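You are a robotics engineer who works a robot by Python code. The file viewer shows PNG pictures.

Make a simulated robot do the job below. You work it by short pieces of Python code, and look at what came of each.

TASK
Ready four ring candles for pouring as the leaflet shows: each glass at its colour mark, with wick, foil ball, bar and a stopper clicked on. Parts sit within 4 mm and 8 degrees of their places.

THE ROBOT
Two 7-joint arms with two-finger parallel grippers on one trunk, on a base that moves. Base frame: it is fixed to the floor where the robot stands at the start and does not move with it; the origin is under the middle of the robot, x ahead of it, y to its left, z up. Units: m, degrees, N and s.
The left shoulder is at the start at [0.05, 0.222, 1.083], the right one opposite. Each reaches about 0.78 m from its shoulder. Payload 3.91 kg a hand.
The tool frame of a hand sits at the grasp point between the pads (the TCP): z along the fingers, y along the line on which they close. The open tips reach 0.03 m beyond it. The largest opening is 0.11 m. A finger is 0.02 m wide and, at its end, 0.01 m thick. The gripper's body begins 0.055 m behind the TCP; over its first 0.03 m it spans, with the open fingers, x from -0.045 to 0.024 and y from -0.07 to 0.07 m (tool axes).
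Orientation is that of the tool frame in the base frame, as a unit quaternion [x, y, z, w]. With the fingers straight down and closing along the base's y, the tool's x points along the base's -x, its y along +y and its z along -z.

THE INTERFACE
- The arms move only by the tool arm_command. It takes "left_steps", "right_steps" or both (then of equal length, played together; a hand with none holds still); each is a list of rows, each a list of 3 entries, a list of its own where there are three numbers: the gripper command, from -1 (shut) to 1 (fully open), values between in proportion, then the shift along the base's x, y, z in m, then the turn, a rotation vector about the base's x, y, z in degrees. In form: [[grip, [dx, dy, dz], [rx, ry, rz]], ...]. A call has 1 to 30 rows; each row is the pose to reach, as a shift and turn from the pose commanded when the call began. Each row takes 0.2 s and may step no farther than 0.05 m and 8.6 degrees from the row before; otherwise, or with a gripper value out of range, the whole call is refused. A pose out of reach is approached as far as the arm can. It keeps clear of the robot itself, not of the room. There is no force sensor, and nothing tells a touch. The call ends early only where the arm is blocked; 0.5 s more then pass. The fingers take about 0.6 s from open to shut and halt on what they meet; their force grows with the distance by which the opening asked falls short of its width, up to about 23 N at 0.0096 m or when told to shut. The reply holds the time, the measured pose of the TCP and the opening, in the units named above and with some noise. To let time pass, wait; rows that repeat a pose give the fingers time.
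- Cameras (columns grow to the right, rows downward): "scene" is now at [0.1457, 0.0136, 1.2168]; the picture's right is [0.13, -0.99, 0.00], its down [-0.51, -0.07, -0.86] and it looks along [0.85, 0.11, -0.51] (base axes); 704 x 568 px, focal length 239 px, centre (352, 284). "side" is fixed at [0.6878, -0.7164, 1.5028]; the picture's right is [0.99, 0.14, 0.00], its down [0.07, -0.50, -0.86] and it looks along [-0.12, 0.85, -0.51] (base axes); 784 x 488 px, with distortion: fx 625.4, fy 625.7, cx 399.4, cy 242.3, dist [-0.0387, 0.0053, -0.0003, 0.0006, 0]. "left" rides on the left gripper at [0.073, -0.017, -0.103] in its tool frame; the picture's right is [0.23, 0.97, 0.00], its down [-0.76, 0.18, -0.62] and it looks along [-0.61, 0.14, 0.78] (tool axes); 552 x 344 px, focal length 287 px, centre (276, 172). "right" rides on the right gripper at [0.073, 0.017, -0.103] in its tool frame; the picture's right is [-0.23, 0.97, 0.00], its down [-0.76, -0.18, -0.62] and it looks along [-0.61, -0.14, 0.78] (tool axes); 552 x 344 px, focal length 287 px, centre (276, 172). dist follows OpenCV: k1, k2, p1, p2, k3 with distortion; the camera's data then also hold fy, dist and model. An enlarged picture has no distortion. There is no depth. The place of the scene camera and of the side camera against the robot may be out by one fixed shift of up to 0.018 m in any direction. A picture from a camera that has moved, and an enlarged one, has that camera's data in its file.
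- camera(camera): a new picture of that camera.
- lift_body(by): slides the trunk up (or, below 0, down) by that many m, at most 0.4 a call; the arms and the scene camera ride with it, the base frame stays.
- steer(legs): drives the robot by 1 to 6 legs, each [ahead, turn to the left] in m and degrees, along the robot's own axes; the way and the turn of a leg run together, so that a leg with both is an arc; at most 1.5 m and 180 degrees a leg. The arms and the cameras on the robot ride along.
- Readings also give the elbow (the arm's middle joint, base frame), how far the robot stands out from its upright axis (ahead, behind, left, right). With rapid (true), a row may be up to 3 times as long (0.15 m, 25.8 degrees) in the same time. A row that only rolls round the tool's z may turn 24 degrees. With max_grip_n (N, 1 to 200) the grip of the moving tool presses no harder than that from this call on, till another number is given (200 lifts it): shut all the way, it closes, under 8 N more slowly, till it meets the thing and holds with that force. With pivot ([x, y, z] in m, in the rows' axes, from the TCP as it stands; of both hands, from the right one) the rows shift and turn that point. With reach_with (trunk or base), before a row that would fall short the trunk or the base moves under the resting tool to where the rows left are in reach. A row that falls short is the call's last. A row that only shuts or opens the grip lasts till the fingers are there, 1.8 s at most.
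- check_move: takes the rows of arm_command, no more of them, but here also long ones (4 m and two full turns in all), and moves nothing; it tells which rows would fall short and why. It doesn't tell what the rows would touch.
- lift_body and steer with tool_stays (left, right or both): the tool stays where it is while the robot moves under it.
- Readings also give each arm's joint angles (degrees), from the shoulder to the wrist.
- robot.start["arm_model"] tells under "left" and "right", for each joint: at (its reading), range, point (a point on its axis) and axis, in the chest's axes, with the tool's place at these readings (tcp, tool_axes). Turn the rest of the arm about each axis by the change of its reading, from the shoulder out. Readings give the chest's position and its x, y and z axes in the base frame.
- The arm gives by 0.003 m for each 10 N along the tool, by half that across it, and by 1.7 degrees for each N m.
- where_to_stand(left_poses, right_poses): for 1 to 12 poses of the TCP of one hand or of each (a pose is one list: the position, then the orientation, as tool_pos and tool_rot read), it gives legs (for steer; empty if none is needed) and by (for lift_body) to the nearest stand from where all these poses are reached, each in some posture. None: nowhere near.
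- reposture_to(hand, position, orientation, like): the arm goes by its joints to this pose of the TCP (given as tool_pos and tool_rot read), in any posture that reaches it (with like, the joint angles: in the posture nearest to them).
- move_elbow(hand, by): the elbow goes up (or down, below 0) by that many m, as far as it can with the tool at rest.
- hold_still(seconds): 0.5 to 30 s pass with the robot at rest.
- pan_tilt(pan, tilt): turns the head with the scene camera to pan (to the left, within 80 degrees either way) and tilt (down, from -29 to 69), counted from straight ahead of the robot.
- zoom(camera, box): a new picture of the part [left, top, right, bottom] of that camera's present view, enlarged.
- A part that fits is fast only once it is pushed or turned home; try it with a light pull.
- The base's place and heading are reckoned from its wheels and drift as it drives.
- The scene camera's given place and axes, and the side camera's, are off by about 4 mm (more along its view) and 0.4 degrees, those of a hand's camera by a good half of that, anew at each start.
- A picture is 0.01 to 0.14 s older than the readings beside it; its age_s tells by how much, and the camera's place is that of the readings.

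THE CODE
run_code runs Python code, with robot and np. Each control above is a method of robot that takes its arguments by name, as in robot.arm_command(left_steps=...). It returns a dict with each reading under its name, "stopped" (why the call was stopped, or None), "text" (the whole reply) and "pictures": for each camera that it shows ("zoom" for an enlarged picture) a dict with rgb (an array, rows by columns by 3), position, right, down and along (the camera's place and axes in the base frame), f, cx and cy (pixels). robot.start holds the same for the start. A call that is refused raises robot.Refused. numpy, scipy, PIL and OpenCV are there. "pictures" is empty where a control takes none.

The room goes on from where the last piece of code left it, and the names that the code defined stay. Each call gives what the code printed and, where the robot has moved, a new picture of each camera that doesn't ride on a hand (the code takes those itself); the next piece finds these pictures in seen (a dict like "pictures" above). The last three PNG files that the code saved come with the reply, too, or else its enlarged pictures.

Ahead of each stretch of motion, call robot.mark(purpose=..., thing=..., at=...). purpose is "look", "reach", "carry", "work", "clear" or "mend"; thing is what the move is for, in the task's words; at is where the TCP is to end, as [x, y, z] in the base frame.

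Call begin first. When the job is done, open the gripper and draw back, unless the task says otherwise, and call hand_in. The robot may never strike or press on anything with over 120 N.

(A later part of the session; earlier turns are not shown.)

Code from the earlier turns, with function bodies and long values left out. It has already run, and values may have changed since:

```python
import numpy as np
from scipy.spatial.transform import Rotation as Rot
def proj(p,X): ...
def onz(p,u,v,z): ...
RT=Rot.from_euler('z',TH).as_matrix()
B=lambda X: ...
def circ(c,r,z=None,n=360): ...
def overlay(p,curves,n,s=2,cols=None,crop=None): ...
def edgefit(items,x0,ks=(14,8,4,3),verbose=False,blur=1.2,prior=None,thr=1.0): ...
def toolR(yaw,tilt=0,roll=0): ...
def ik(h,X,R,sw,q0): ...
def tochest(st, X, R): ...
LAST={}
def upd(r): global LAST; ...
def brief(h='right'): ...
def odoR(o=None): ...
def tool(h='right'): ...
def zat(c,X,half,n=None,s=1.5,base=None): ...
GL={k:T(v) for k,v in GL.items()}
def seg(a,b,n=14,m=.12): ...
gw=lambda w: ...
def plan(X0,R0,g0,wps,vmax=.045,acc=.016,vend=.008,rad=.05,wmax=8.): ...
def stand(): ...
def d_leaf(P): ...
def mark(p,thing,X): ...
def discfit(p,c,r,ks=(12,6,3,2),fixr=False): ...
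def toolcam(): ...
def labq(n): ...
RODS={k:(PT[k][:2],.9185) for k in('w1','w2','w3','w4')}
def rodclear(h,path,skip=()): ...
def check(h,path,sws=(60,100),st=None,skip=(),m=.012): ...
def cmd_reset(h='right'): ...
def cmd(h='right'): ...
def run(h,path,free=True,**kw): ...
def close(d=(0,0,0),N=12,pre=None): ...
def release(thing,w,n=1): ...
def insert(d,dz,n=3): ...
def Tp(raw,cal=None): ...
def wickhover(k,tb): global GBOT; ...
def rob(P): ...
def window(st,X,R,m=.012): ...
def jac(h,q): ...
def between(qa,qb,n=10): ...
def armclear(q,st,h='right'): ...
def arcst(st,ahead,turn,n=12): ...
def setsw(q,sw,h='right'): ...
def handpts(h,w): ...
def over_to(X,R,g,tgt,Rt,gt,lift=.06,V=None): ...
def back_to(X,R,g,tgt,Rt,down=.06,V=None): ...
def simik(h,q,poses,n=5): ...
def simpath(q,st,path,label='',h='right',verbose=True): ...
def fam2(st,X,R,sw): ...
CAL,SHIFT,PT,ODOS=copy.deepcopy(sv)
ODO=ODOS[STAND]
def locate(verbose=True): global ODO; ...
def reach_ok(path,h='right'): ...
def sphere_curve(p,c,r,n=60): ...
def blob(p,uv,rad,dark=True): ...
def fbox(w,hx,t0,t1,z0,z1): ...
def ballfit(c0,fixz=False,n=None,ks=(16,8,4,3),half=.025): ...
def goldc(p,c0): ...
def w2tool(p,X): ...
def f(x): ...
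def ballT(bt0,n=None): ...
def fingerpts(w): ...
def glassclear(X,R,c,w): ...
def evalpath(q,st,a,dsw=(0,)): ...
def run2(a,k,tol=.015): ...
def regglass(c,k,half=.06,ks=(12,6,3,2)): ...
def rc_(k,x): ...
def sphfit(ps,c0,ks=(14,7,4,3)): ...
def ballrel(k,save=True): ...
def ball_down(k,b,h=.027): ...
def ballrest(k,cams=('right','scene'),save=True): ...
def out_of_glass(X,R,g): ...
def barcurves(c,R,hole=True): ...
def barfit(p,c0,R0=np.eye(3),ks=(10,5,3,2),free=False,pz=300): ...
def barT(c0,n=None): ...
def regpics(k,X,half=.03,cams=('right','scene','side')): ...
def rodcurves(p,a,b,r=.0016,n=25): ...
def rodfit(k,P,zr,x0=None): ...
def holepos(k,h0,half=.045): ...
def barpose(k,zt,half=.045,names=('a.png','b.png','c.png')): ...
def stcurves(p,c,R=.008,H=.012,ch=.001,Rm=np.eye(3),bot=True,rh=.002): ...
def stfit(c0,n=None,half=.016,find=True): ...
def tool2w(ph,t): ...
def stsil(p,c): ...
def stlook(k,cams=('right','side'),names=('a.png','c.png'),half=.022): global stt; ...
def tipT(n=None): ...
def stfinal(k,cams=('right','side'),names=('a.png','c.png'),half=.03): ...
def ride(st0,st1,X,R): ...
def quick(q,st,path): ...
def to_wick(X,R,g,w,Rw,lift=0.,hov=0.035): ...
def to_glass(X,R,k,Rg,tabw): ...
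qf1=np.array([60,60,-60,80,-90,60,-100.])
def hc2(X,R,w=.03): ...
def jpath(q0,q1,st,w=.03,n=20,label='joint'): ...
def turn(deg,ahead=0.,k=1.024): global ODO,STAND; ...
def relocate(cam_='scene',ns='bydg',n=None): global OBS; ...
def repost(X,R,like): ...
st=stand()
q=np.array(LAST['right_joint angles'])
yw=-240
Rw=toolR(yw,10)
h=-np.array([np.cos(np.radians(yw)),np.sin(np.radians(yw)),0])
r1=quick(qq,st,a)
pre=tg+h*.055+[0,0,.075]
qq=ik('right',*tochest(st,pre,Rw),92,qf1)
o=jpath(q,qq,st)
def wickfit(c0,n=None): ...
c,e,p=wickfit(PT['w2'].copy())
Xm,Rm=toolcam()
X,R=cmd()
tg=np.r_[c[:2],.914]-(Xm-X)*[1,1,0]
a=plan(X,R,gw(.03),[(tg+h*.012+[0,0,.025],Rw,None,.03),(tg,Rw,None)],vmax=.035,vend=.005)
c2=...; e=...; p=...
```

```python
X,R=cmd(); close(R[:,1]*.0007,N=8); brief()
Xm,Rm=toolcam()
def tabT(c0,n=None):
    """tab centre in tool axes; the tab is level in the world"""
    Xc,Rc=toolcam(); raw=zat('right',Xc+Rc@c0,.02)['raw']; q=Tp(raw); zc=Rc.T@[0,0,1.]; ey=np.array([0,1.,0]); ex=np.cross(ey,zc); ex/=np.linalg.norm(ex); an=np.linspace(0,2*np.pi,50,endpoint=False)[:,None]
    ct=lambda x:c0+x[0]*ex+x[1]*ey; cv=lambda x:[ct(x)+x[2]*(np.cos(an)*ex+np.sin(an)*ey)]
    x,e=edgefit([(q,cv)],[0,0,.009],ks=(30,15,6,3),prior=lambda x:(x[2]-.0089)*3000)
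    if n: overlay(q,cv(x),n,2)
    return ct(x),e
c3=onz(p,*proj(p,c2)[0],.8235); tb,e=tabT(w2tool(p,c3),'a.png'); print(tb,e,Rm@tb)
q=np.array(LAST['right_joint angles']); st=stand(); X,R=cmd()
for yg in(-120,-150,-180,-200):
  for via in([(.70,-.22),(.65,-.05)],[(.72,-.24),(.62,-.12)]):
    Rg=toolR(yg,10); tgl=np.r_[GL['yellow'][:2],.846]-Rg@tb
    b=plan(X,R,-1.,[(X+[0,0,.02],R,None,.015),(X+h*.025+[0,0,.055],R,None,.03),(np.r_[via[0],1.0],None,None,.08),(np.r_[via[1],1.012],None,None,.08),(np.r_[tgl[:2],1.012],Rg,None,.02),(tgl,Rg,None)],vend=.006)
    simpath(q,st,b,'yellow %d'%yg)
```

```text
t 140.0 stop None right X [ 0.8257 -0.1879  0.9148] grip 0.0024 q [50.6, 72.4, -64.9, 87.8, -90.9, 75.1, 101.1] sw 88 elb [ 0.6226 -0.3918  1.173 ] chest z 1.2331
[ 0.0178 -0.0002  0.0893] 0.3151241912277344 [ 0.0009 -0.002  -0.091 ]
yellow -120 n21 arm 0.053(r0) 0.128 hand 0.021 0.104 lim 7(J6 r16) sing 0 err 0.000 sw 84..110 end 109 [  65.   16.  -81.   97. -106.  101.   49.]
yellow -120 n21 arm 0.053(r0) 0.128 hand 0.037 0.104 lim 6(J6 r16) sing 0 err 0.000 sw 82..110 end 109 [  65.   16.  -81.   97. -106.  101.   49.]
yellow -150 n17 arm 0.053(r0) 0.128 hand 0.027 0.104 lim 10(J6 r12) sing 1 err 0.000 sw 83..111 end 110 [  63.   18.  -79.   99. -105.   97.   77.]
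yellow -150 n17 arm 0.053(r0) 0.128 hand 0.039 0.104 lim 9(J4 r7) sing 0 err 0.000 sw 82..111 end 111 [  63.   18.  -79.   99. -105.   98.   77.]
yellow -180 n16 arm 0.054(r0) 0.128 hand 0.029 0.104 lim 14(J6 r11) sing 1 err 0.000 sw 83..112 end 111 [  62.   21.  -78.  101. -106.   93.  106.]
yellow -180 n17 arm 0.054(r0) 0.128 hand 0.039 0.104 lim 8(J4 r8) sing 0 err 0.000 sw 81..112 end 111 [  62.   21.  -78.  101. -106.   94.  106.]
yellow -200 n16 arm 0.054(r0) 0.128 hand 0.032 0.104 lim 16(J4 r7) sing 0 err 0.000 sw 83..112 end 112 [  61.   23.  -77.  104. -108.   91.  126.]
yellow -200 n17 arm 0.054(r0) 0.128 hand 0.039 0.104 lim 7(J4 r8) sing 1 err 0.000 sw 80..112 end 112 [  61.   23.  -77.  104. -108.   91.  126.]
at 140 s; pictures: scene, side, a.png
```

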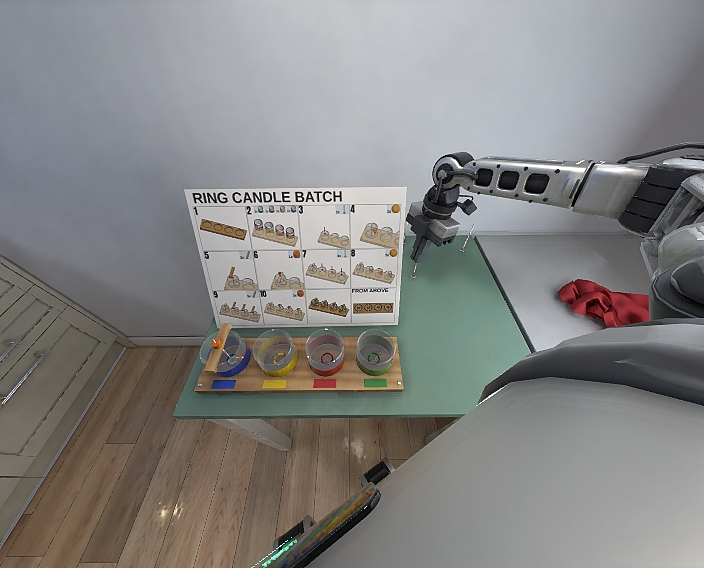

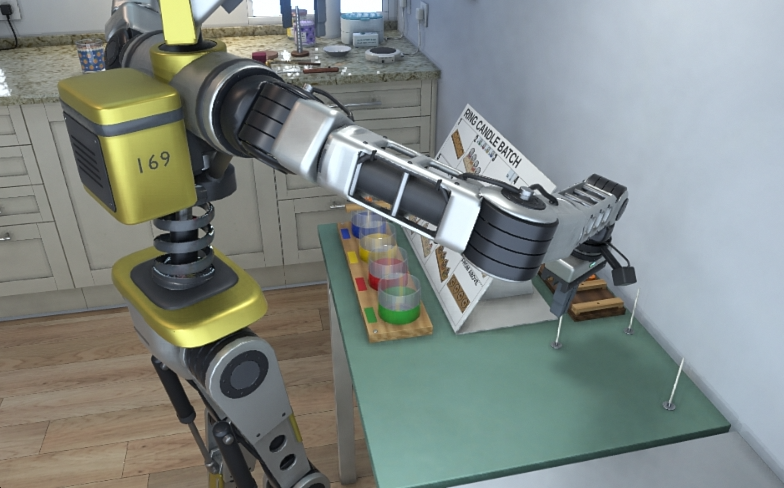

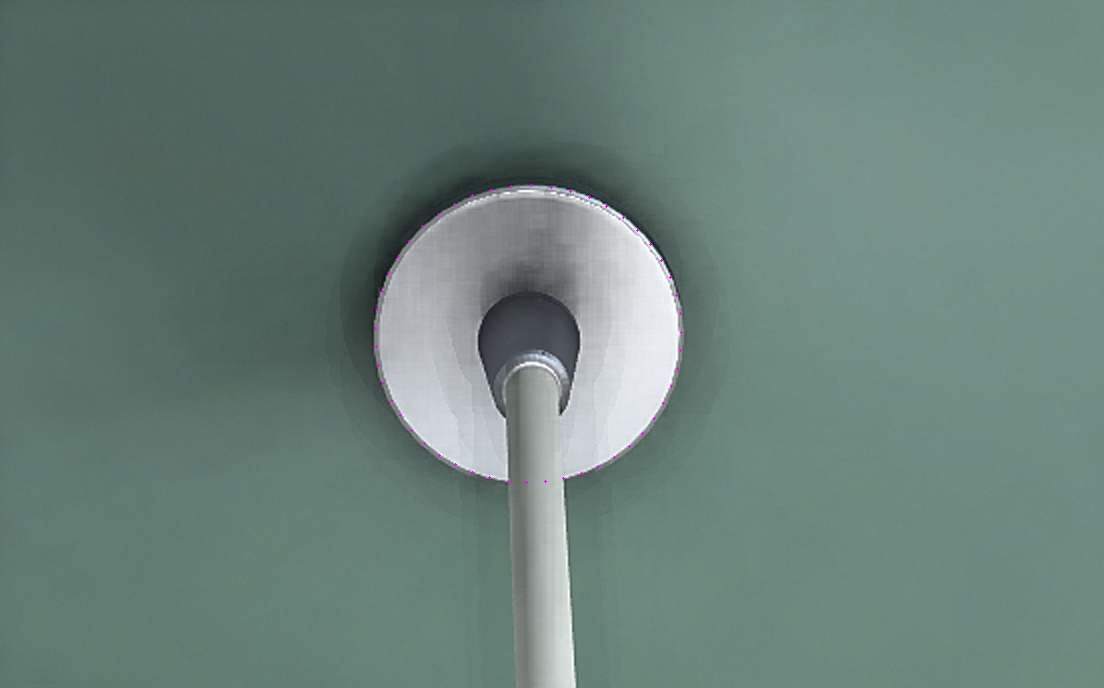

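```python
def carry_w(X,R,k,yg,tl,via,h,zt=1.012):
    Rg=toolR(yg,tl); tgl=np.r_[GL[k][:2],.846]-Rg@tb
    return plan(X,R,-1.,[(X+[0,0,.02],R,None,.015),(X+h*.025+[0,0,.055],R,None,.03)]+[(np.r_[v,zt-.01*(i==0)],None,None,.08) for i,v in enumerate(via)]+[(np.r_[tgl[:2],zt],Rg,None,.02),(tgl,Rg,None)],vend=.006)
for via in([(.70,-.22),(.65,-.05)],[(.72,-.22),(.665,-.1)],[(.70,-.2),(.67,0)]):
    b=carry_w(X,R,'yellow',-150,10,via,h); simpath(q,st,b,str(via)); print(np.round(evalpath(q,st,b,(-10,-5,0,5,10,20)),3))
qs=simik('right',q,[tochest(st,X_,R_) for X_,R_,g in b]); print(np.round(qs))
```

```text
[(0.7, -0.22), (0.65, -0.05)] n17 arm 0.053(r0) 0.128 hand 0.027 0.104 lim 10(J6 r12) sing 1 err 0.000 sw 84..111 end 110 [  63.   18.  -79.   99. -105.   97.   77.]
[[  0.053   0.91   17.57    0.     92.533  77.359  18.87 ]
 [  0.053   0.937  17.227   0.    102.199  69.737  19.033]
 [  0.053   1.025  10.19    0.    110.542  63.217  18.274]
 [  0.053   1.181   4.619   0.    117.001  58.302  17.131]
 [  0.053   1.434   0.451   0.    121.763  54.79   15.991]
 [  0.053   3.367   0.042   0.    122.229  54.453  15.867]]
[(0.72, -0.22), (0.665, -0.1)] n17 arm 0.053(r0) 0.128 hand 0.025 0.104 lim 10(J6 r12) sing 0 err 0.000 sw 85..111 end 110 [  63.   18.  -79.   99. -105.   97.   77.]
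[[  0.053   0.221  17.957   0.     92.487  77.395  18.867]
 [  0.053   0.231  17.296   0.    102.123  69.797  19.036]
 [  0.053   0.256  10.285   0.    110.431  63.303  18.29 ]
 [  0.053   0.299   4.749   0.    116.846  58.418  17.164]
 [  0.053   0.366   0.626   0.    121.555  54.941  16.046]
 [  0.053   0.804   0.045   0.    122.216  54.462  15.87 ]]
[(0.7, -0.2), (0.67, 0)] n17 arm 0.053(r0) 0.128 hand 0.013 0.104 lim 11(J6 r12) sing 2 err 0.000 sw 86..111 end 110 [  64.   18.  -79.   99. -105.   97.   77.]
[[  0.053   1.691  21.137   0.     92.29   77.549  18.852]
 [  0.053   1.739  17.328   0.    101.978  69.911  19.042]
 [  0.053   1.899  10.405   0.    110.327  63.383  18.304]
 [  0.053   2.18    4.953   0.    116.776  58.471  17.178]
 [  0.053   2.624   0.911   0.    121.501  54.981  16.06 ]
 [  0.053   5.105   0.031   0.    122.526  54.239  15.786]]
[[  52.   73.  -64.   89.  -90.   77.  102.]
 [  54.   75.  -63.   89.  -89.   81.  100.]
 [  54.   81.  -62.   98.  -86.   82.   98.]
 [  53.   86.  -62.  107.  -85.   81.   96.]
 [  53.   88.  -62.  116.  -85.   82.   95.]
 [  54.   85.  -62.  122.  -87.   85.   96.]
 [  56.   76.  -61.  123.  -89.   90.   97.]
 [  59.   67.  -62.  121.  -90.   94.   96.]
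 [  62.   58.  -64.  119.  -92.   98.   95.]
 [  64.   49.  -65.  116.  -93.  101.   93.]
 [  66.   41.  -68.  113.  -94.  102.   91.]
 [  67.   33.  -70.  110.  -95.  104.   88.]
 [  69.   25.  -72.  106.  -96.  104.   85.]
 [  69.   18.  -75.  102.  -98.  104.   81.]
 [  66.   18.  -77.  101. -101.  101.   79.]
 [  64.   18.  -79.   99. -104.   99.   78.]
 [  64.   18.  -79.   99. -105.   97.   77.]]
at 140 s; pictures: none, as the robot has not moved
```

```python
def loadclear(path,t):
    Q=np.array([X_+R_@t for X_,R_,g in path]); Q=np.concatenate([seg(Q[i],Q[i+1],6,0) for i in range(len(Q)-1)]); return Q,(d_leaf(Q)).min()
b=carry_w(X,R,'yellow',-150,10,[(.70,-.22),(.65,-.05)],h)
Q,dl=loadclear(b,tb); print('tab to leaflet',dl,'low over glasses',{k:np.round(Q[(np.linalg.norm(Q[:,:2]-GL[k][:2],axis=1)<.048)&(np.linalg.norm(Q[:,:2]-GL[k][:2],axis=1)>.022)][:,2].min(initial=9),3) for k in GL})
RODS.pop('w2')
if dl>.025 and check('right',b,sws=()):
    mark('carry','wick',b[-1][0]+[0,0,-.0095]); run('right',b); brief()
    dd=wickhover('yellow',tb)
    p=zat('scene',np.r_[GL['yellow'][:2],.85],.03,'b.png')
```

```text
tab to leaflet 0.033516681004279215 low over glasses {'green': np.float64(9.0), 'red': np.float64(0.921), 'blue': np.float64(9.0), 'yellow': np.float64(0.917)}
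rows 17 hand leaf 0.027 wall 0.104 | {'w3': 0.086, 'w4': 0.119, 'blue': 0.06} | every row is in reach
t 143.9 stop None right X [0.5853 0.1318 0.9365] grip 0.0024 q [67.9, 19.6, -84.9, 98.9, -101.0, 92.3, 78.1] sw 104 elb [ 0.6813 -0.1336  1.1283] chest z 1.2345
glass [-0.0002  0.0014  0.0003] ring [0.0004 0.0016] 0.4836885029245079 tab [ 0.0175 -0.0002  0.0894] 0.2594055187101721 tab-glass [ 0.8249 -0.2311 15.1793] tab-ring [ 0.2403 -0.4111]
at 144 s; pictures: scene, side, a.png, b.png
```

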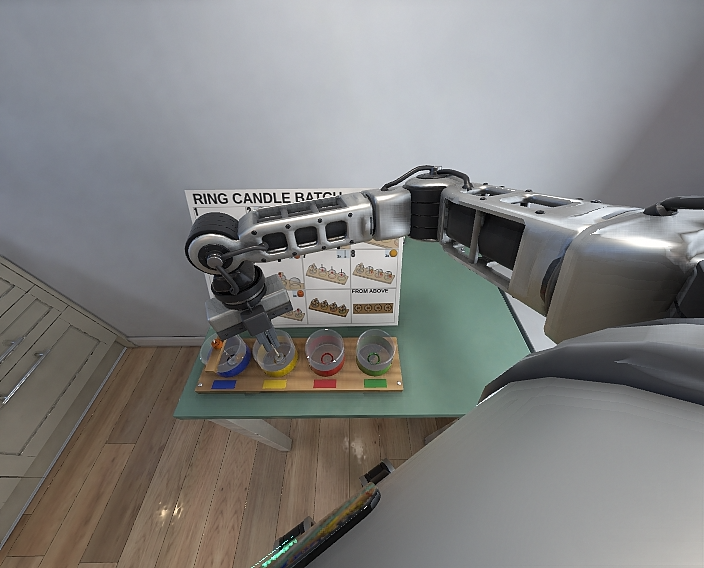

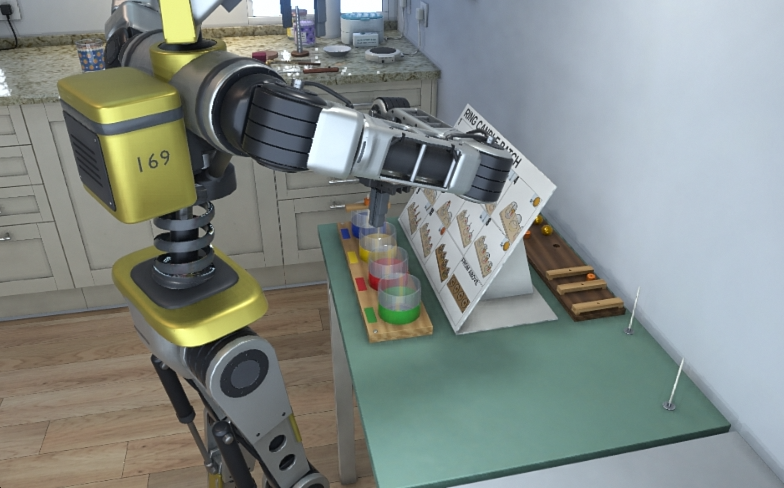

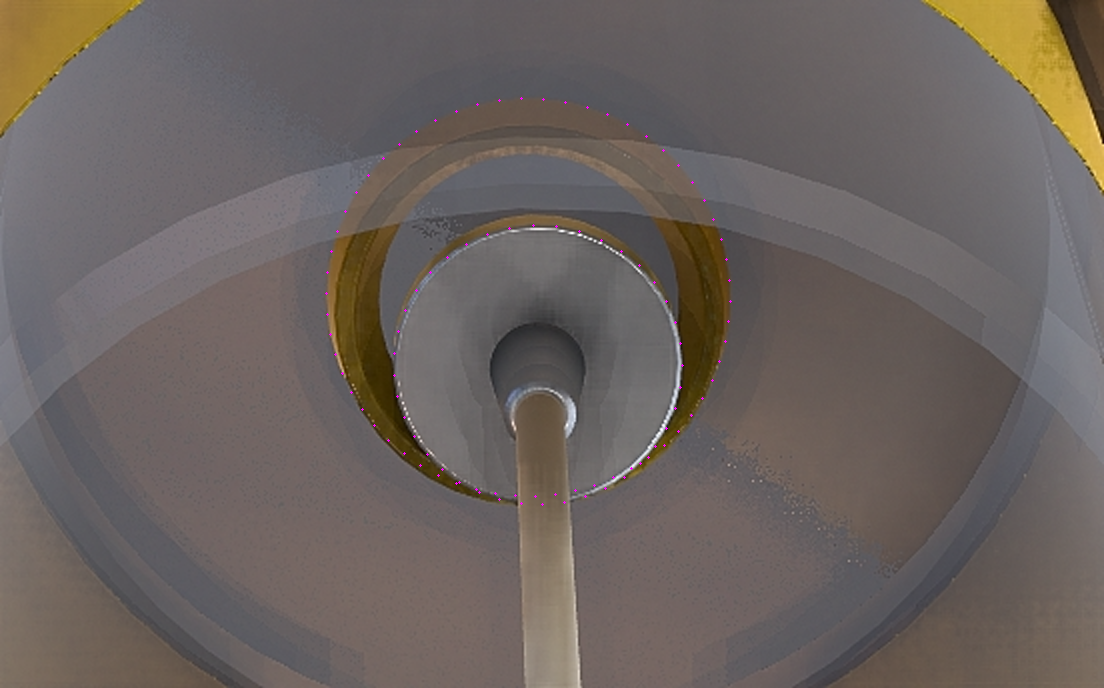

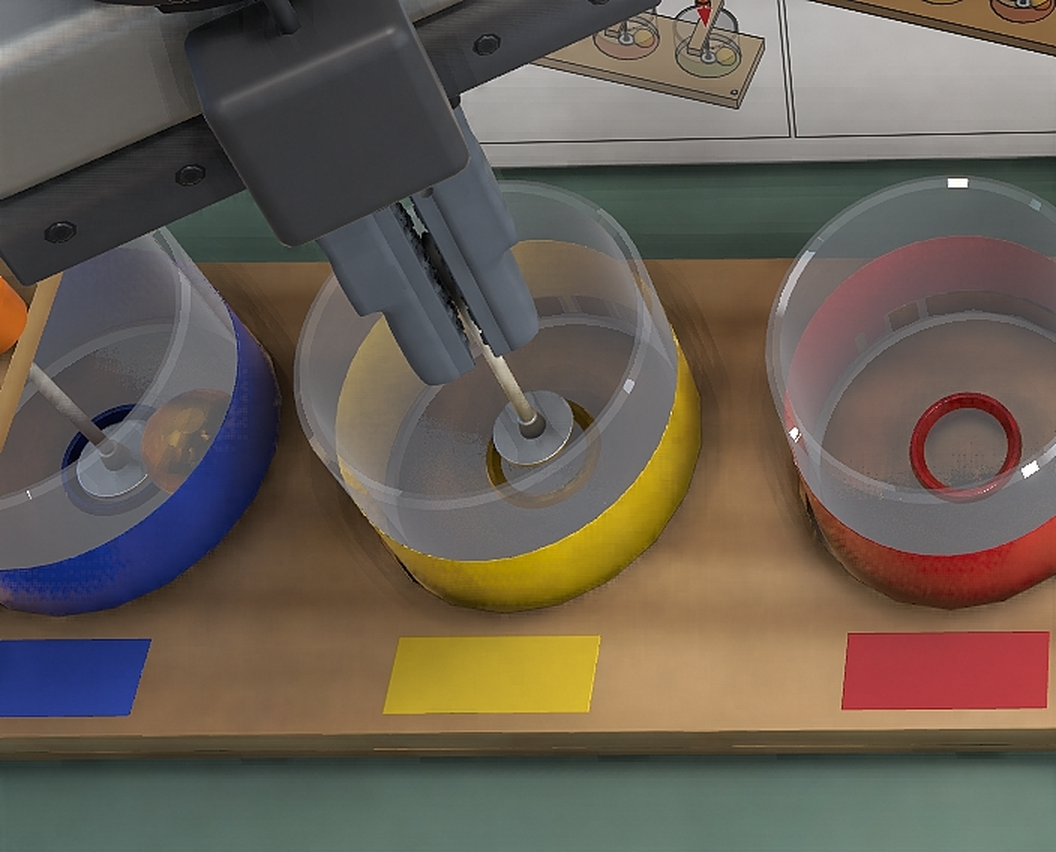

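```python
def tabtri(k,c0,cams=('right','scene'),n='b.png'):
    P=regpics(k,c0,.022,cams)
    x,e=edgefit([(P[c],lambda x:[circ(x,.0089,None,50)]) for c in cams],c0,ks=(12,6,3,2))
    print('tab',(x-GL[k])*1000,e,{c:np.round(P[c+'_x']*1000,1) for c in cams})
    if n: overlay(P[cams[-1]],[circ(x,.0089,None,40),circ(GL[k]+[0,0,.0065],.013,None,50)],n,1.5)
    return x-GL[k]
d3=tabtri('yellow',GL['yellow']+dd)
P=regpics('blue',GL['blue']+[0,0,.006],.022,('scene',)); print(discfit(P['scene'],GL['blue']+[0,0,.0064],.0089))
```

```text
tab [ 1.3621 -0.0409 16.2613] 0.2812211787487017 {'right': array([-0.2,  1.4,  0.3]), 'scene': array([-0.2, -0.1,  0. ])}
(array([0.5849, 0.23  , 0.8365]), np.float64(0.00915360766778085), np.float64(0.2945012312579003))
at 144 s; pictures: b.png
```

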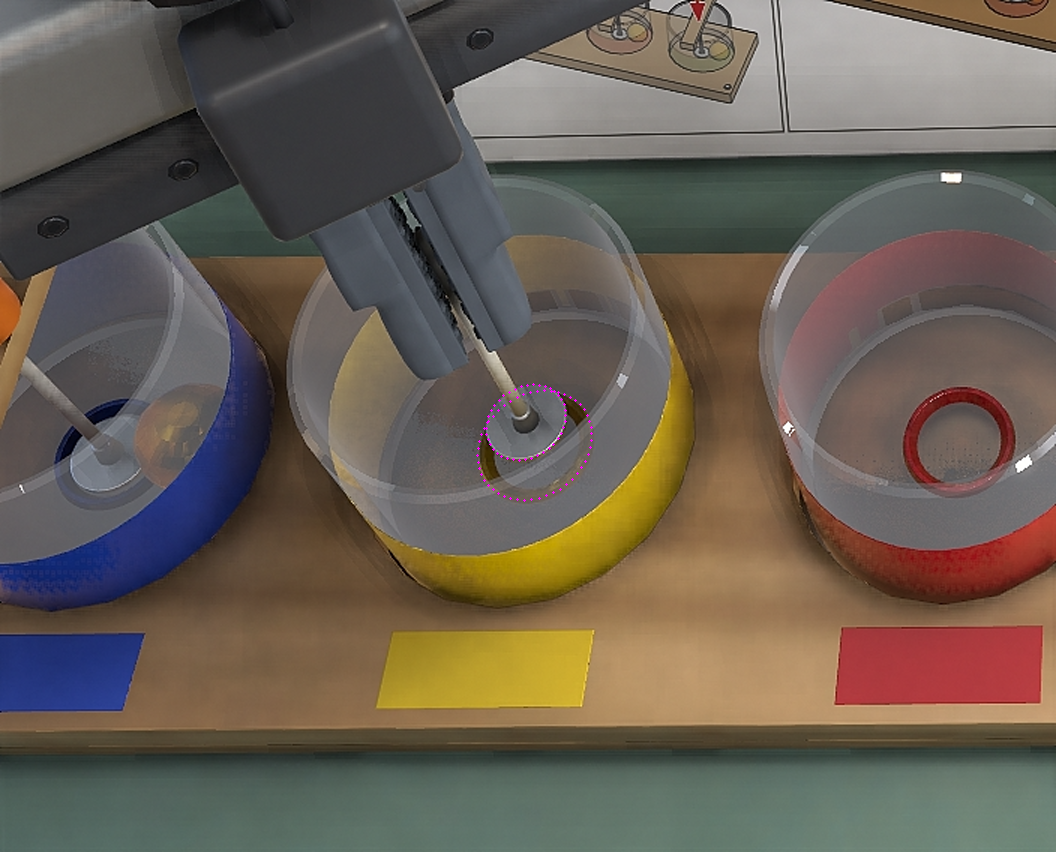

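```python
insert([-.0009,.0001],-.0098); brief()
dd=wickhover('yellow',tb); d3=tabtri('yellow',GL['yellow']+dd)
```

```text
t 145.0 stop None right X [0.5831 0.1319 0.9269] grip 0.0024 q [67.0, 19.4, -85.7, 98.4, -102.0, 91.4, 77.9] sw 104 elb [ 0.6845 -0.131   1.1243] chest z 1.2345
glass [ 0.      0.0026 -0.0005] ring [0.0008 0.0028] 0.3766443423485075 tab [ 0.0175 -0.0002  0.0894] 0.27379139069644587 tab-glass [-0.7127 -0.1276  5.7234] tab-ring [-1.4477 -0.3392]
tab [-0.1868  0.0374  6.8993] 0.26950779833614447 {'right': array([ 0. ,  2.6, -0.6]), 'scene': array([-0.2, -0.1,  0.1])}
at 145 s; pictures: scene, side, a.png, b.png
```

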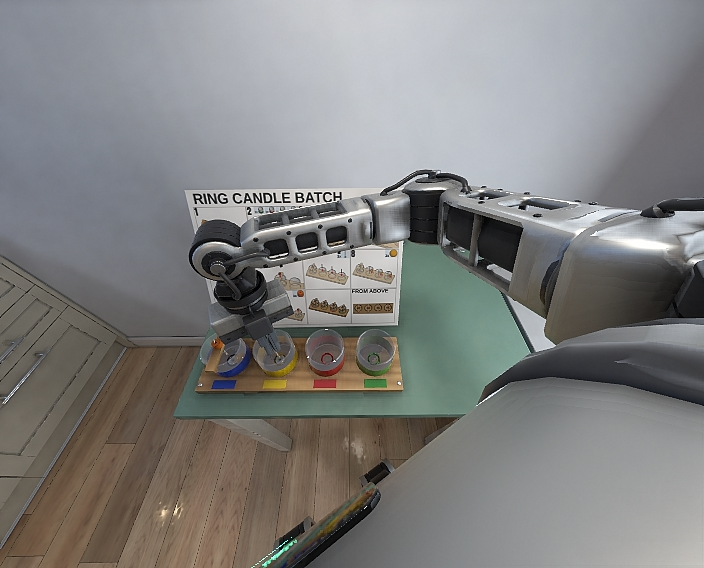

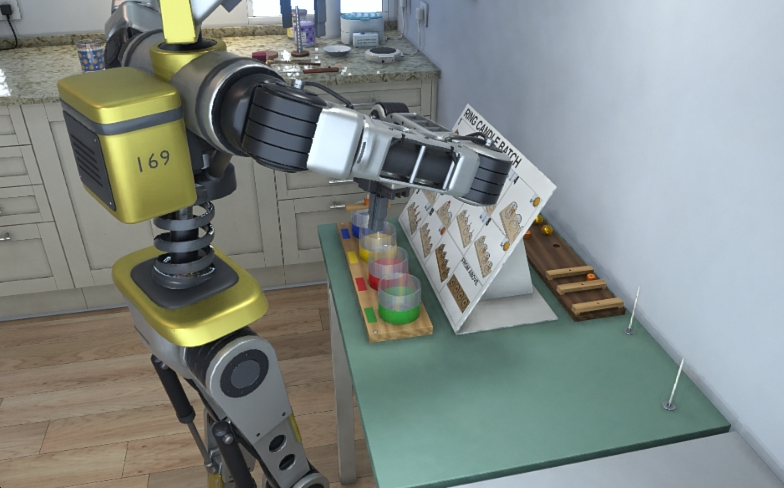

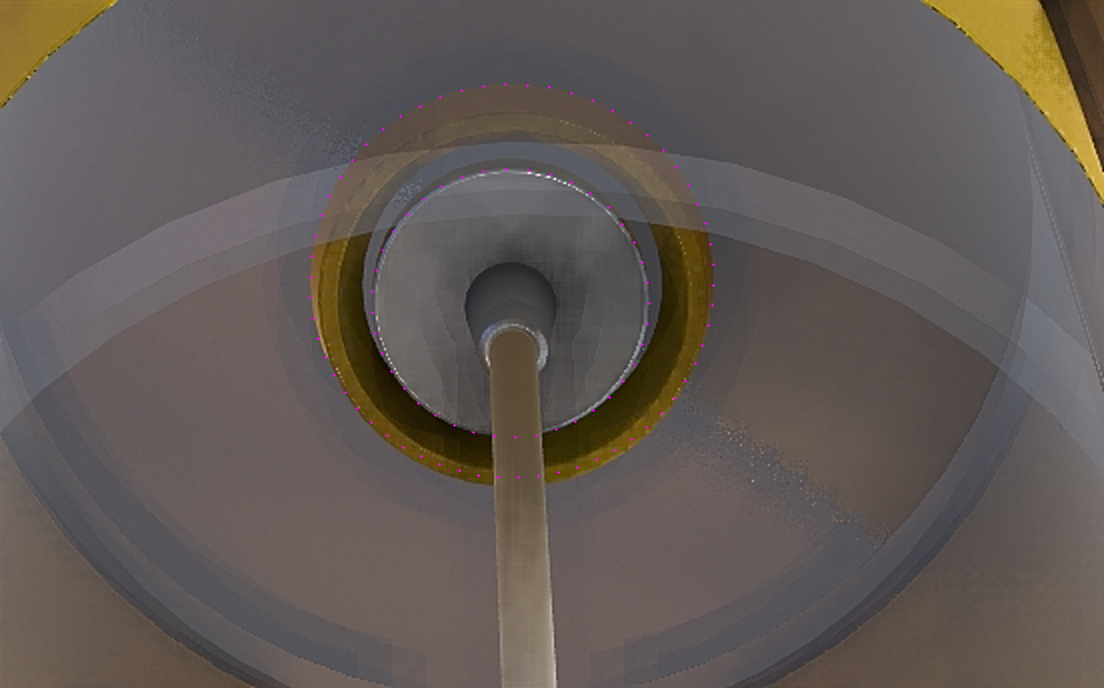

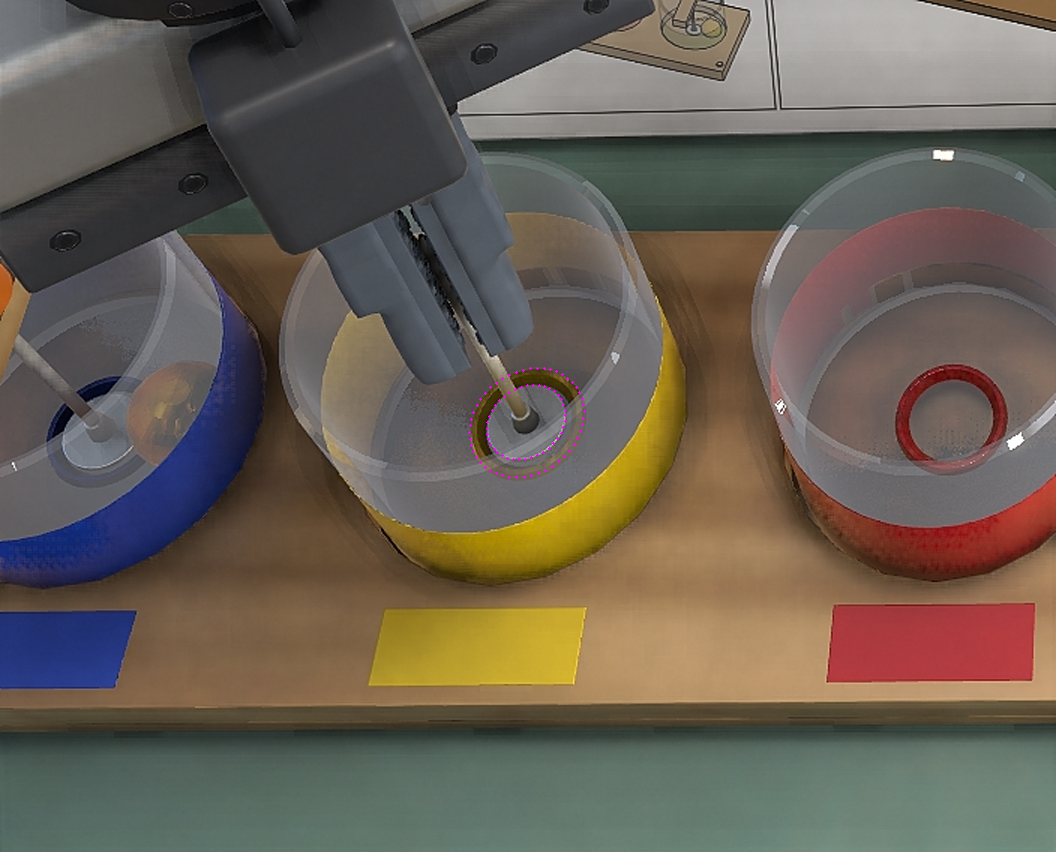

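```python
release('wick',.02,2); brief()
d3=tabtri('yellow',GL['yellow']+[0,0,.0064])
RODS['yellow']=(GL['yellow'][:2],.9295)
q=np.array(LAST['right_joint angles']); st=stand(); X,R=cmd()
def to_wick(X,R,g,w,yw,tl,via,hov=.045):
    Rw=toolR(yw,tl); tg=np.r_[PT[w][:2],.914]; pre=tg-Rw[:,2]*hov/Rw[2,2]*-1 if False else tg+Rw[:,2]*(hov/Rw[2,2])
    wp=[(X+[0,0,.06],R,g,.025)]+[(np.r_[v,1.0],None,None,.08) for v in via]+[(pre+[-.01,-.012,.03],Rw,gw(.03),.03),(pre,Rw,None)]
    return plan(X,R,g,wp,vend=.006),tg,Rw
for yw,tl in[(0,12),(5,15),(10,15),(10,20)]:
    for via in([(.64,-.1),(.72,-.25),(.87,-.26)],):
        a,tg,Rw=to_wick(X,R,gw(.02),'w3',yw,tl,via); q1,_,_=simpath(q,st,a,'w3 %d %d'%(yw,tl)); print('   ',rodclear('right',a))
        simpath(q1,st,plan(a[-1][0],Rw,gw(.03),[(tg,Rw,None)]),'   down')
```

```text
t 145.8 stop None right X [0.5831 0.1319 0.9268] grip 0.0203 q [67.0, 19.4, -85.6, 98.4, -102.0, 91.4, 77.9] sw 104 elb [ 0.6845 -0.131   1.1243] chest z 1.2345
tab [-0.2159  0.0834  6.6854] 0.26730289767825155 {'right': array([ 0.1,  2.5, -0.6]), 'scene': array([-0.2, -0.2,  0.1])}
w3 0 12    n24 arm 0.065(r0) 0.061 hand 0.022 0.033 lim 10(J4 r10) sing 1 err 0.000 sw 84..104 end 89 [  74.   59.  -83.   66. -102.   71. -142.]
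    {'w3': np.float64(0.019), 'w4': np.float64(0.108), 'blue': np.float64(0.066), 'yellow': np.float64(0.008)}
   down    n3 arm 0.055(r2) 0.051 hand 0.033 0.023 lim 26(J7 r2) sing 32 err 0.000 sw 87..88 end 87 [  70.   55.  -84.   58. -101.   66. -146.]
w3 5 15    n24 arm 0.065(r0) 0.073 hand 0.028 0.037 lim 9(J4 r11) sing 0 err 0.000 sw 84..104 end 87 [  75.   62.  -84.   70. -103.   68. -145.]
    {'w3': np.float64(0.02), 'w4': np.float64(0.108), 'blue': np.float64(0.067), 'yellow': np.float64(0.008)}
   down    n3 arm 0.055(r2) 0.061 hand 0.037 0.025 lim 24(J7 r2) sing 29 err 0.000 sw 85..87 end 85 [  70.   57.  -85.   62. -102.   62. -148.]
w3 10 15   n25 arm 0.065(r0) 0.072 hand 0.037 0.034 lim 9(J4 r11) sing 0 err 0.000 sw 84..104 end 87 [  75.   62.  -85.   70. -101.   67. -151.]
    {'w3': np.float64(0.02), 'w4': np.float64(0.106), 'blue': np.float64(0.066), 'yellow': np.float64(0.008)}
   down    n3 arm 0.059(r2) 0.060 hand 0.044 0.023 lim 18(J7 r2) sing 29 err 0.000 sw 85..86 end 85 [  70.   57.  -85.   61. -100.   61. -154.]
w3 10 20   n25 arm 0.062(r24) 0.092 hand 0.037 0.045 lim 7(J4 r11) sing 1 err 0.000 sw 83..104 end 85 [  75.   66.  -87.   77. -105.   61. -146.]
    {'w3': np.float64(0.021), 'w4': np.float64(0.107), 'blue': np.float64(0.066), 'yellow': np.float64(0.008)}
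   down    n3 arm 0.054(r2) 0.076 hand 0.043 0.029 lim 23(J7 r2) sing 26 err 0.000 sw 82..84 end 82 [  71.   60.  -88.   67. -104.   55. -149.]
at 146 s; pictures: scene, side, b.png
```

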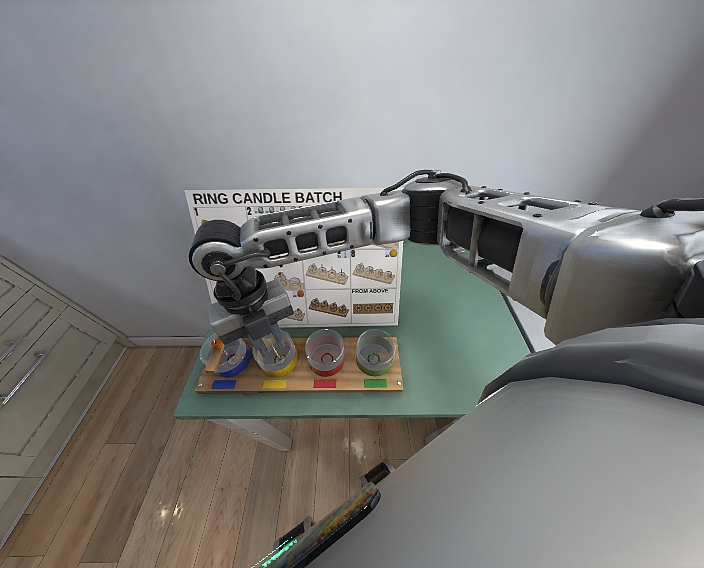

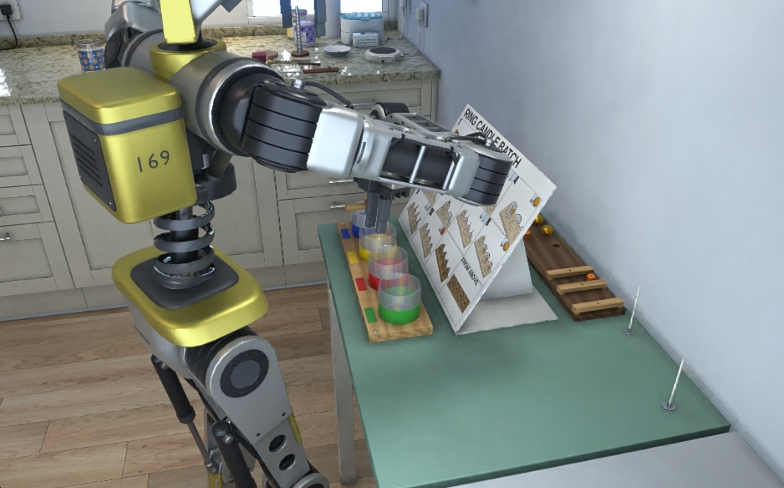

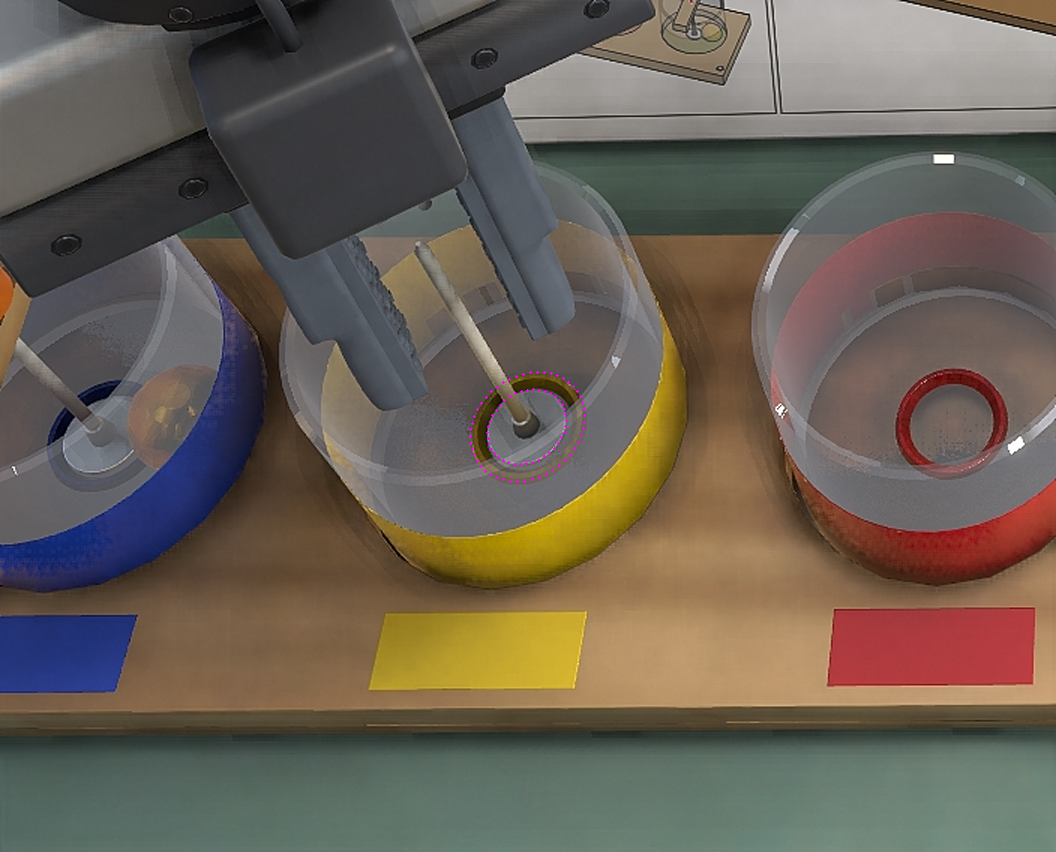

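```python
a,tg,Rw=to_wick(X,R,gw(.02),'w3',8,15,[(.64,-.1),(.72,-.25),(.87,-.26)])
ev=evalpath(q,st,a,(-6,0,6)); print(np.round(ev,3))
if check('right',a,sws=()) and ev[:,0].min()>.02:
    mark('reach','wick',tg); run('right',a); brief(); print(armclear(LAST['right_joint angles'],stand()))
    c,e,p=wickfit(PT['w3'].copy(),'a.png'); Xm,Rm=toolcam(); X,R=cmd(); print(c,e,Xm-X)
```

```text
[[ 0.07   0.445  8.763  0.    83.146 79.586 62.305]
 [ 0.065  0.444  8.762  0.    87.242 74.606 62.243]
 [ 0.063  0.451  8.76   0.    91.347 69.712 61.869]]
rows 25 hand leaf 0.034 wall 0.035 | {'w3': 0.02, 'w4': 0.106, 'blue': 0.066, 'yellow': 0.008} | every row is in reach
t 151.2 stop None right X [ 0.953  -0.1824  0.9604] grip 0.0293 q [74.1, 63.2, -83.5, 70.6, -101.6, 67.5, -149.1] sw 88 elb [ 0.6667 -0.3488  1.1937] chest z 1.2347
(np.float64(0.07601965066892963), np.float64(0.07248370417857346), array([ 0.6651, -0.3482,  1.1949]))
[ 0.9654 -0.1815  0.8243] 0.2495934158350344 [ 0.0001 -0.      0.0008]
at 151 s; pictures: scene, side, a.png
```

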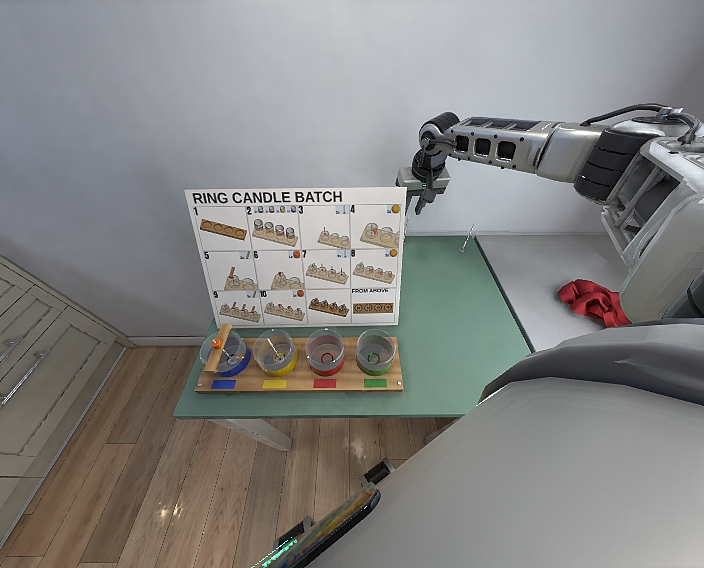

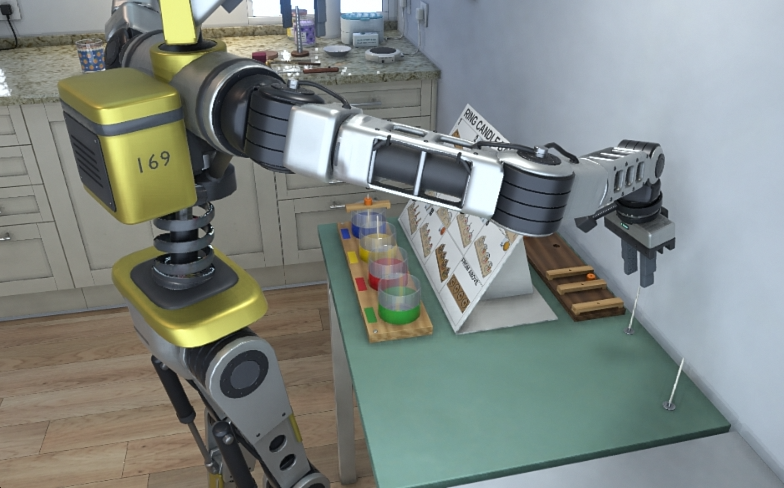

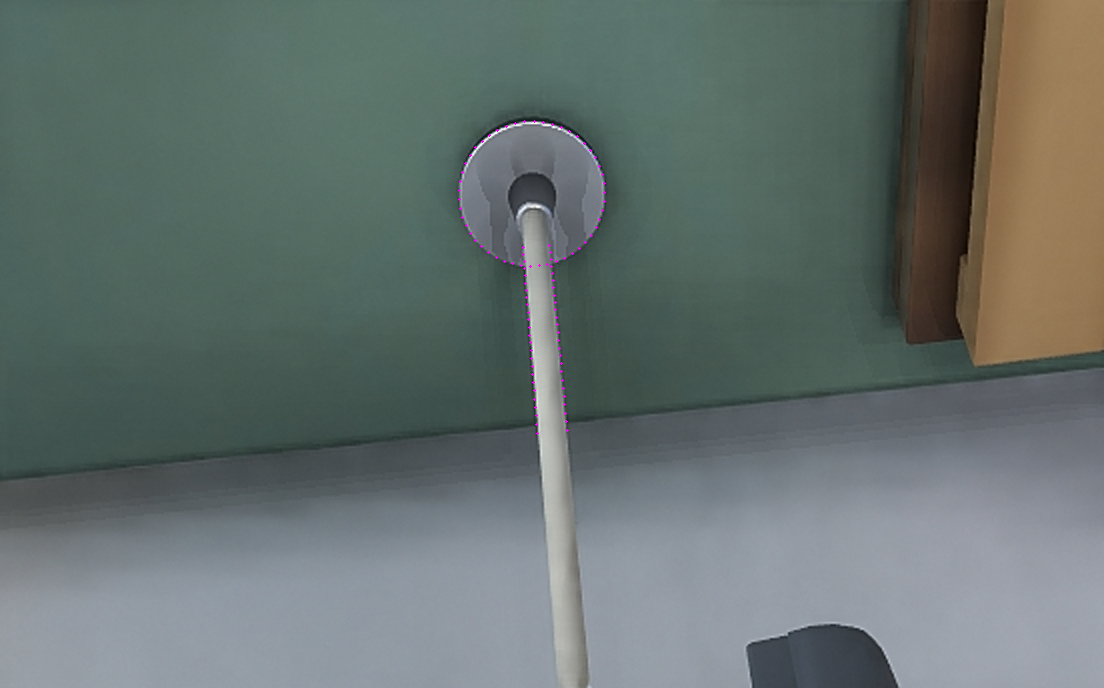

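```python
def wick_grip(w,c,Rw):
    global tb
    Xm,Rm=toolcam(); X,R=cmd(); hx=Rw[:,0]*[1,1,0]; hx/=np.linalg.norm(hx)
    tg=np.r_[c[:2],.914]-(Xm-X)*[1,1,0]+hx*.003
    a=plan(X,R,gw(.03),[(tg,Rw,None)],vmax=.025,acc=.012,vend=.005)
    if not(check('right',a,sws=(),skip=(w,)) and run('right',a)): return False
    c2,e,p=wickfit(c); up=w2tool(p,c2+[0,0,.085]); print(c2,e,'rod at grip height',up)
    if abs(up[1])>.003 or abs(up[0])>.007: return False
    X,R=cmd(); close(R[:,1]*up[1]*(abs(up[1])>.0008),N=8); brief()
    c3=onz(p,*proj(p,c2)[0],(c2[2]+.8245)/2); tb,e=tabT(w2tool(p,c3),'a.png'); print(tb,e,toolcam()[1]@tb); return True
if wick_grip('w3',c,Rw):
    q=np.array(LAST['right_joint angles']); st=stand(); X,R=cmd(); h3=np.array([-.5,-.85,0])
    for yg in(-90,-60,-30,0):
        b=carry_w(X,R,'red',yg,15,[(.87,-.26),(.72,-.25),(.64,-.1)],h3); simpath(q,st,b,'red %d'%yg); print('    ',rodclear('right',b,('w3',)))
```

```text
rows 4 hand leaf 0.039 wall 0.026 | {'w4': 0.105, 'blue': 0.462, 'yellow': 0.385} | every row is in reach
[ 0.9663 -0.1825  0.8241] 0.2645639977151544 rod at grip height [-0.0021  0.0003  0.0042]
t 154.0 stop None right X [ 0.9623 -0.1836  0.9139] grip 0.0023 q [69.4, 58.8, -84.1, 63.0, -101.2, 61.5, -151.7] sw 85 elb [ 0.6723 -0.328   1.1735] chest z 1.2347
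[ 0.0193 -0.0001  0.0863] 0.25344524534570345 [ 0.0033  0.0006 -0.0884]
red -90    n18 arm 0.063(r0) 0.064 hand 0.047 0.027 lim 5(J6 r13) sing 2 err 0.000 sw 84..102 end 102 [  67.   28.  -89.  114. -106.  103.   25.]
     {'w4': np.float64(0.112), 'blue': np.float64(0.097), 'yellow': np.float64(0.068)}
red -60    n18 arm 0.063(r0) 0.064 hand 0.048 0.027 lim 3(J4 r9) sing 1 err 0.000 sw 83..102 end 102 [  67.   27.  -91.  118. -113.  105.    0.]
     {'w4': np.float64(0.112), 'blue': np.float64(0.105), 'yellow': np.float64(0.065)}
red -30    n18 arm 0.063(r0) 0.064 hand 0.048 0.027 lim 0(J4 r10) sing 2 err 0.001 sw 83..101 end 100 [  68.   29.  -94.  124. -121.  103.  -25.]
     {'w4': np.float64(0.112), 'blue': np.float64(0.123), 'yellow': np.float64(0.052)}
red 0      n18 arm 0.063(r0) 0.064 hand 0.048 0.027 lim 0(J4 r9) sing 1 err 0.010 sw 82..90 end 90 [  77.   32. -105.  130. -124.   91.  -49.]
     {'w4': np.float64(0.112), 'blue': np.float64(0.137), 'yellow': np.float64(0.065)}
at 154 s; pictures: scene, side, a.png
```

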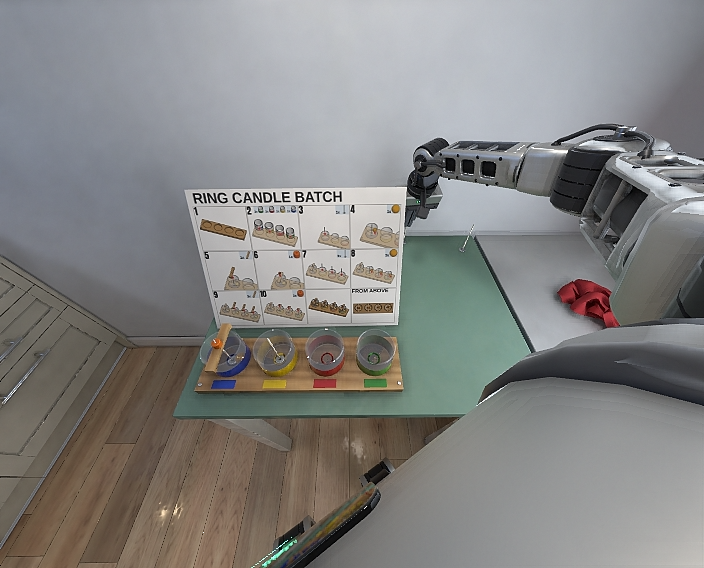

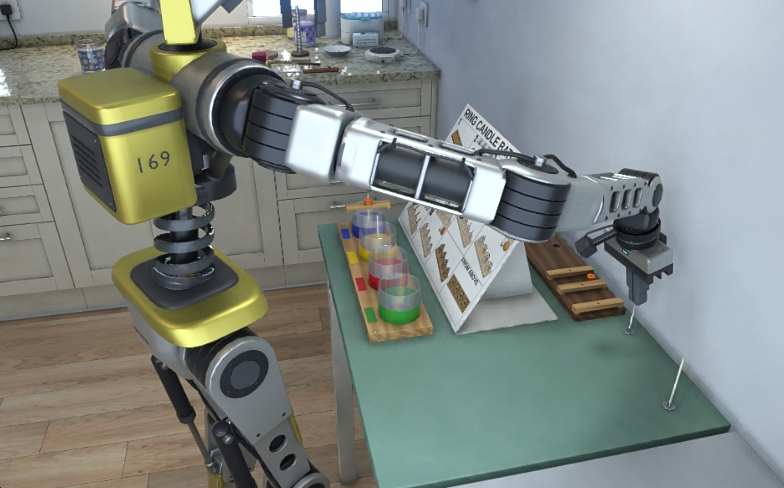

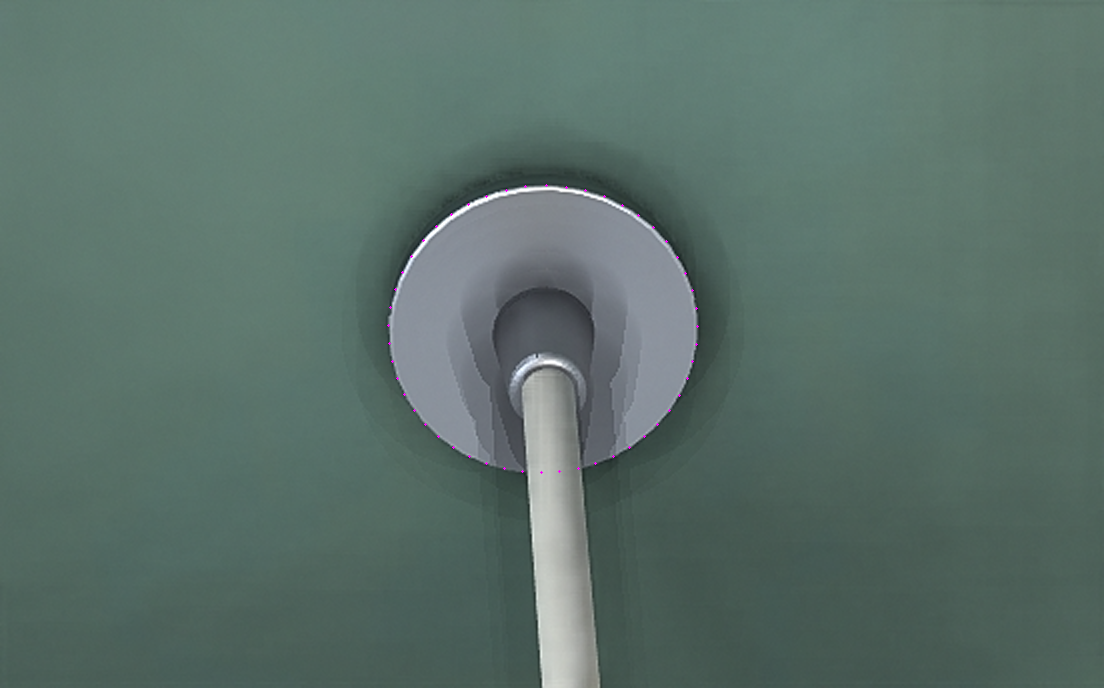

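```python
best=None
for yg in(-90,-105,-120,-135):
    for via in([(.87,-.26),(.72,-.25),(.64,-.1)],[(.87,-.25),(.72,-.22),(.66,-.1)]):
        b=carry_w(X,R,'red',yg,15,via,h3); _,cl,lim=simpath(q,st,b,'red %d'%yg); print('   tab',round(loadclear(b,tb)[1],3))
```

```text
red -90    n18 arm 0.063(r0) 0.064 hand 0.047 0.027 lim 5(J6 r13) sing 2 err 0.000 sw 84..102 end 102 [  67.   28.  -89.  114. -106.  103.   25.]
   tab 0.05
red -90    n18 arm 0.063(r0) 0.064 hand 0.030 0.027 lim 5(J6 r13) sing 0 err 0.000 sw 85..102 end 102 [  67.   28.  -89.  114. -106.  103.   25.]
   tab 0.036
red -105   n20 arm 0.063(r0) 0.064 hand 0.046 0.027 lim 6(J6 r15) sing 1 err 0.000 sw 84..102 end 101 [  67.   30.  -88.  113. -103.  101.   38.]
   tab 0.051
red -105   n20 arm 0.063(r0) 0.064 hand 0.027 0.027 lim 6(J6 r15) sing 1 err 0.000 sw 86..102 end 102 [  67.   30.  -88.  113. -103.  101.   38.]
   tab 0.036
red -120   n22 arm 0.063(r0) 0.064 hand 0.045 0.027 lim 8(J6 r15) sing 0 err 0.000 sw 85..101 end 101 [  67.   31.  -87.  112. -100.   98.   50.]
   tab 0.051
red -120   n22 arm 0.063(r0) 0.064 hand 0.025 0.027 lim 8(J6 r15) sing 2 err 0.000 sw 86..102 end 101 [  67.   31.  -87.  112. -100.   99.   50.]
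   tab 0.037
red -135   n24 arm 0.063(r0) 0.064 hand 0.044 0.027 lim 10(J6 r16) sing 0 err 0.000 sw 85..101 end 100 [ 67.  34. -87. 112. -98.  95.  63.]
   tab 0.052
red -135   n24 arm 0.063(r0) 0.064 hand 0.023 0.027 lim 9(J6 r16) sing 3 err 0.000 sw 86..101 end 101 [ 67.  33. -86. 112. -98.  96.  63.]
   tab 0.037
at 154 s; pictures: none, as the robot has not moved
```

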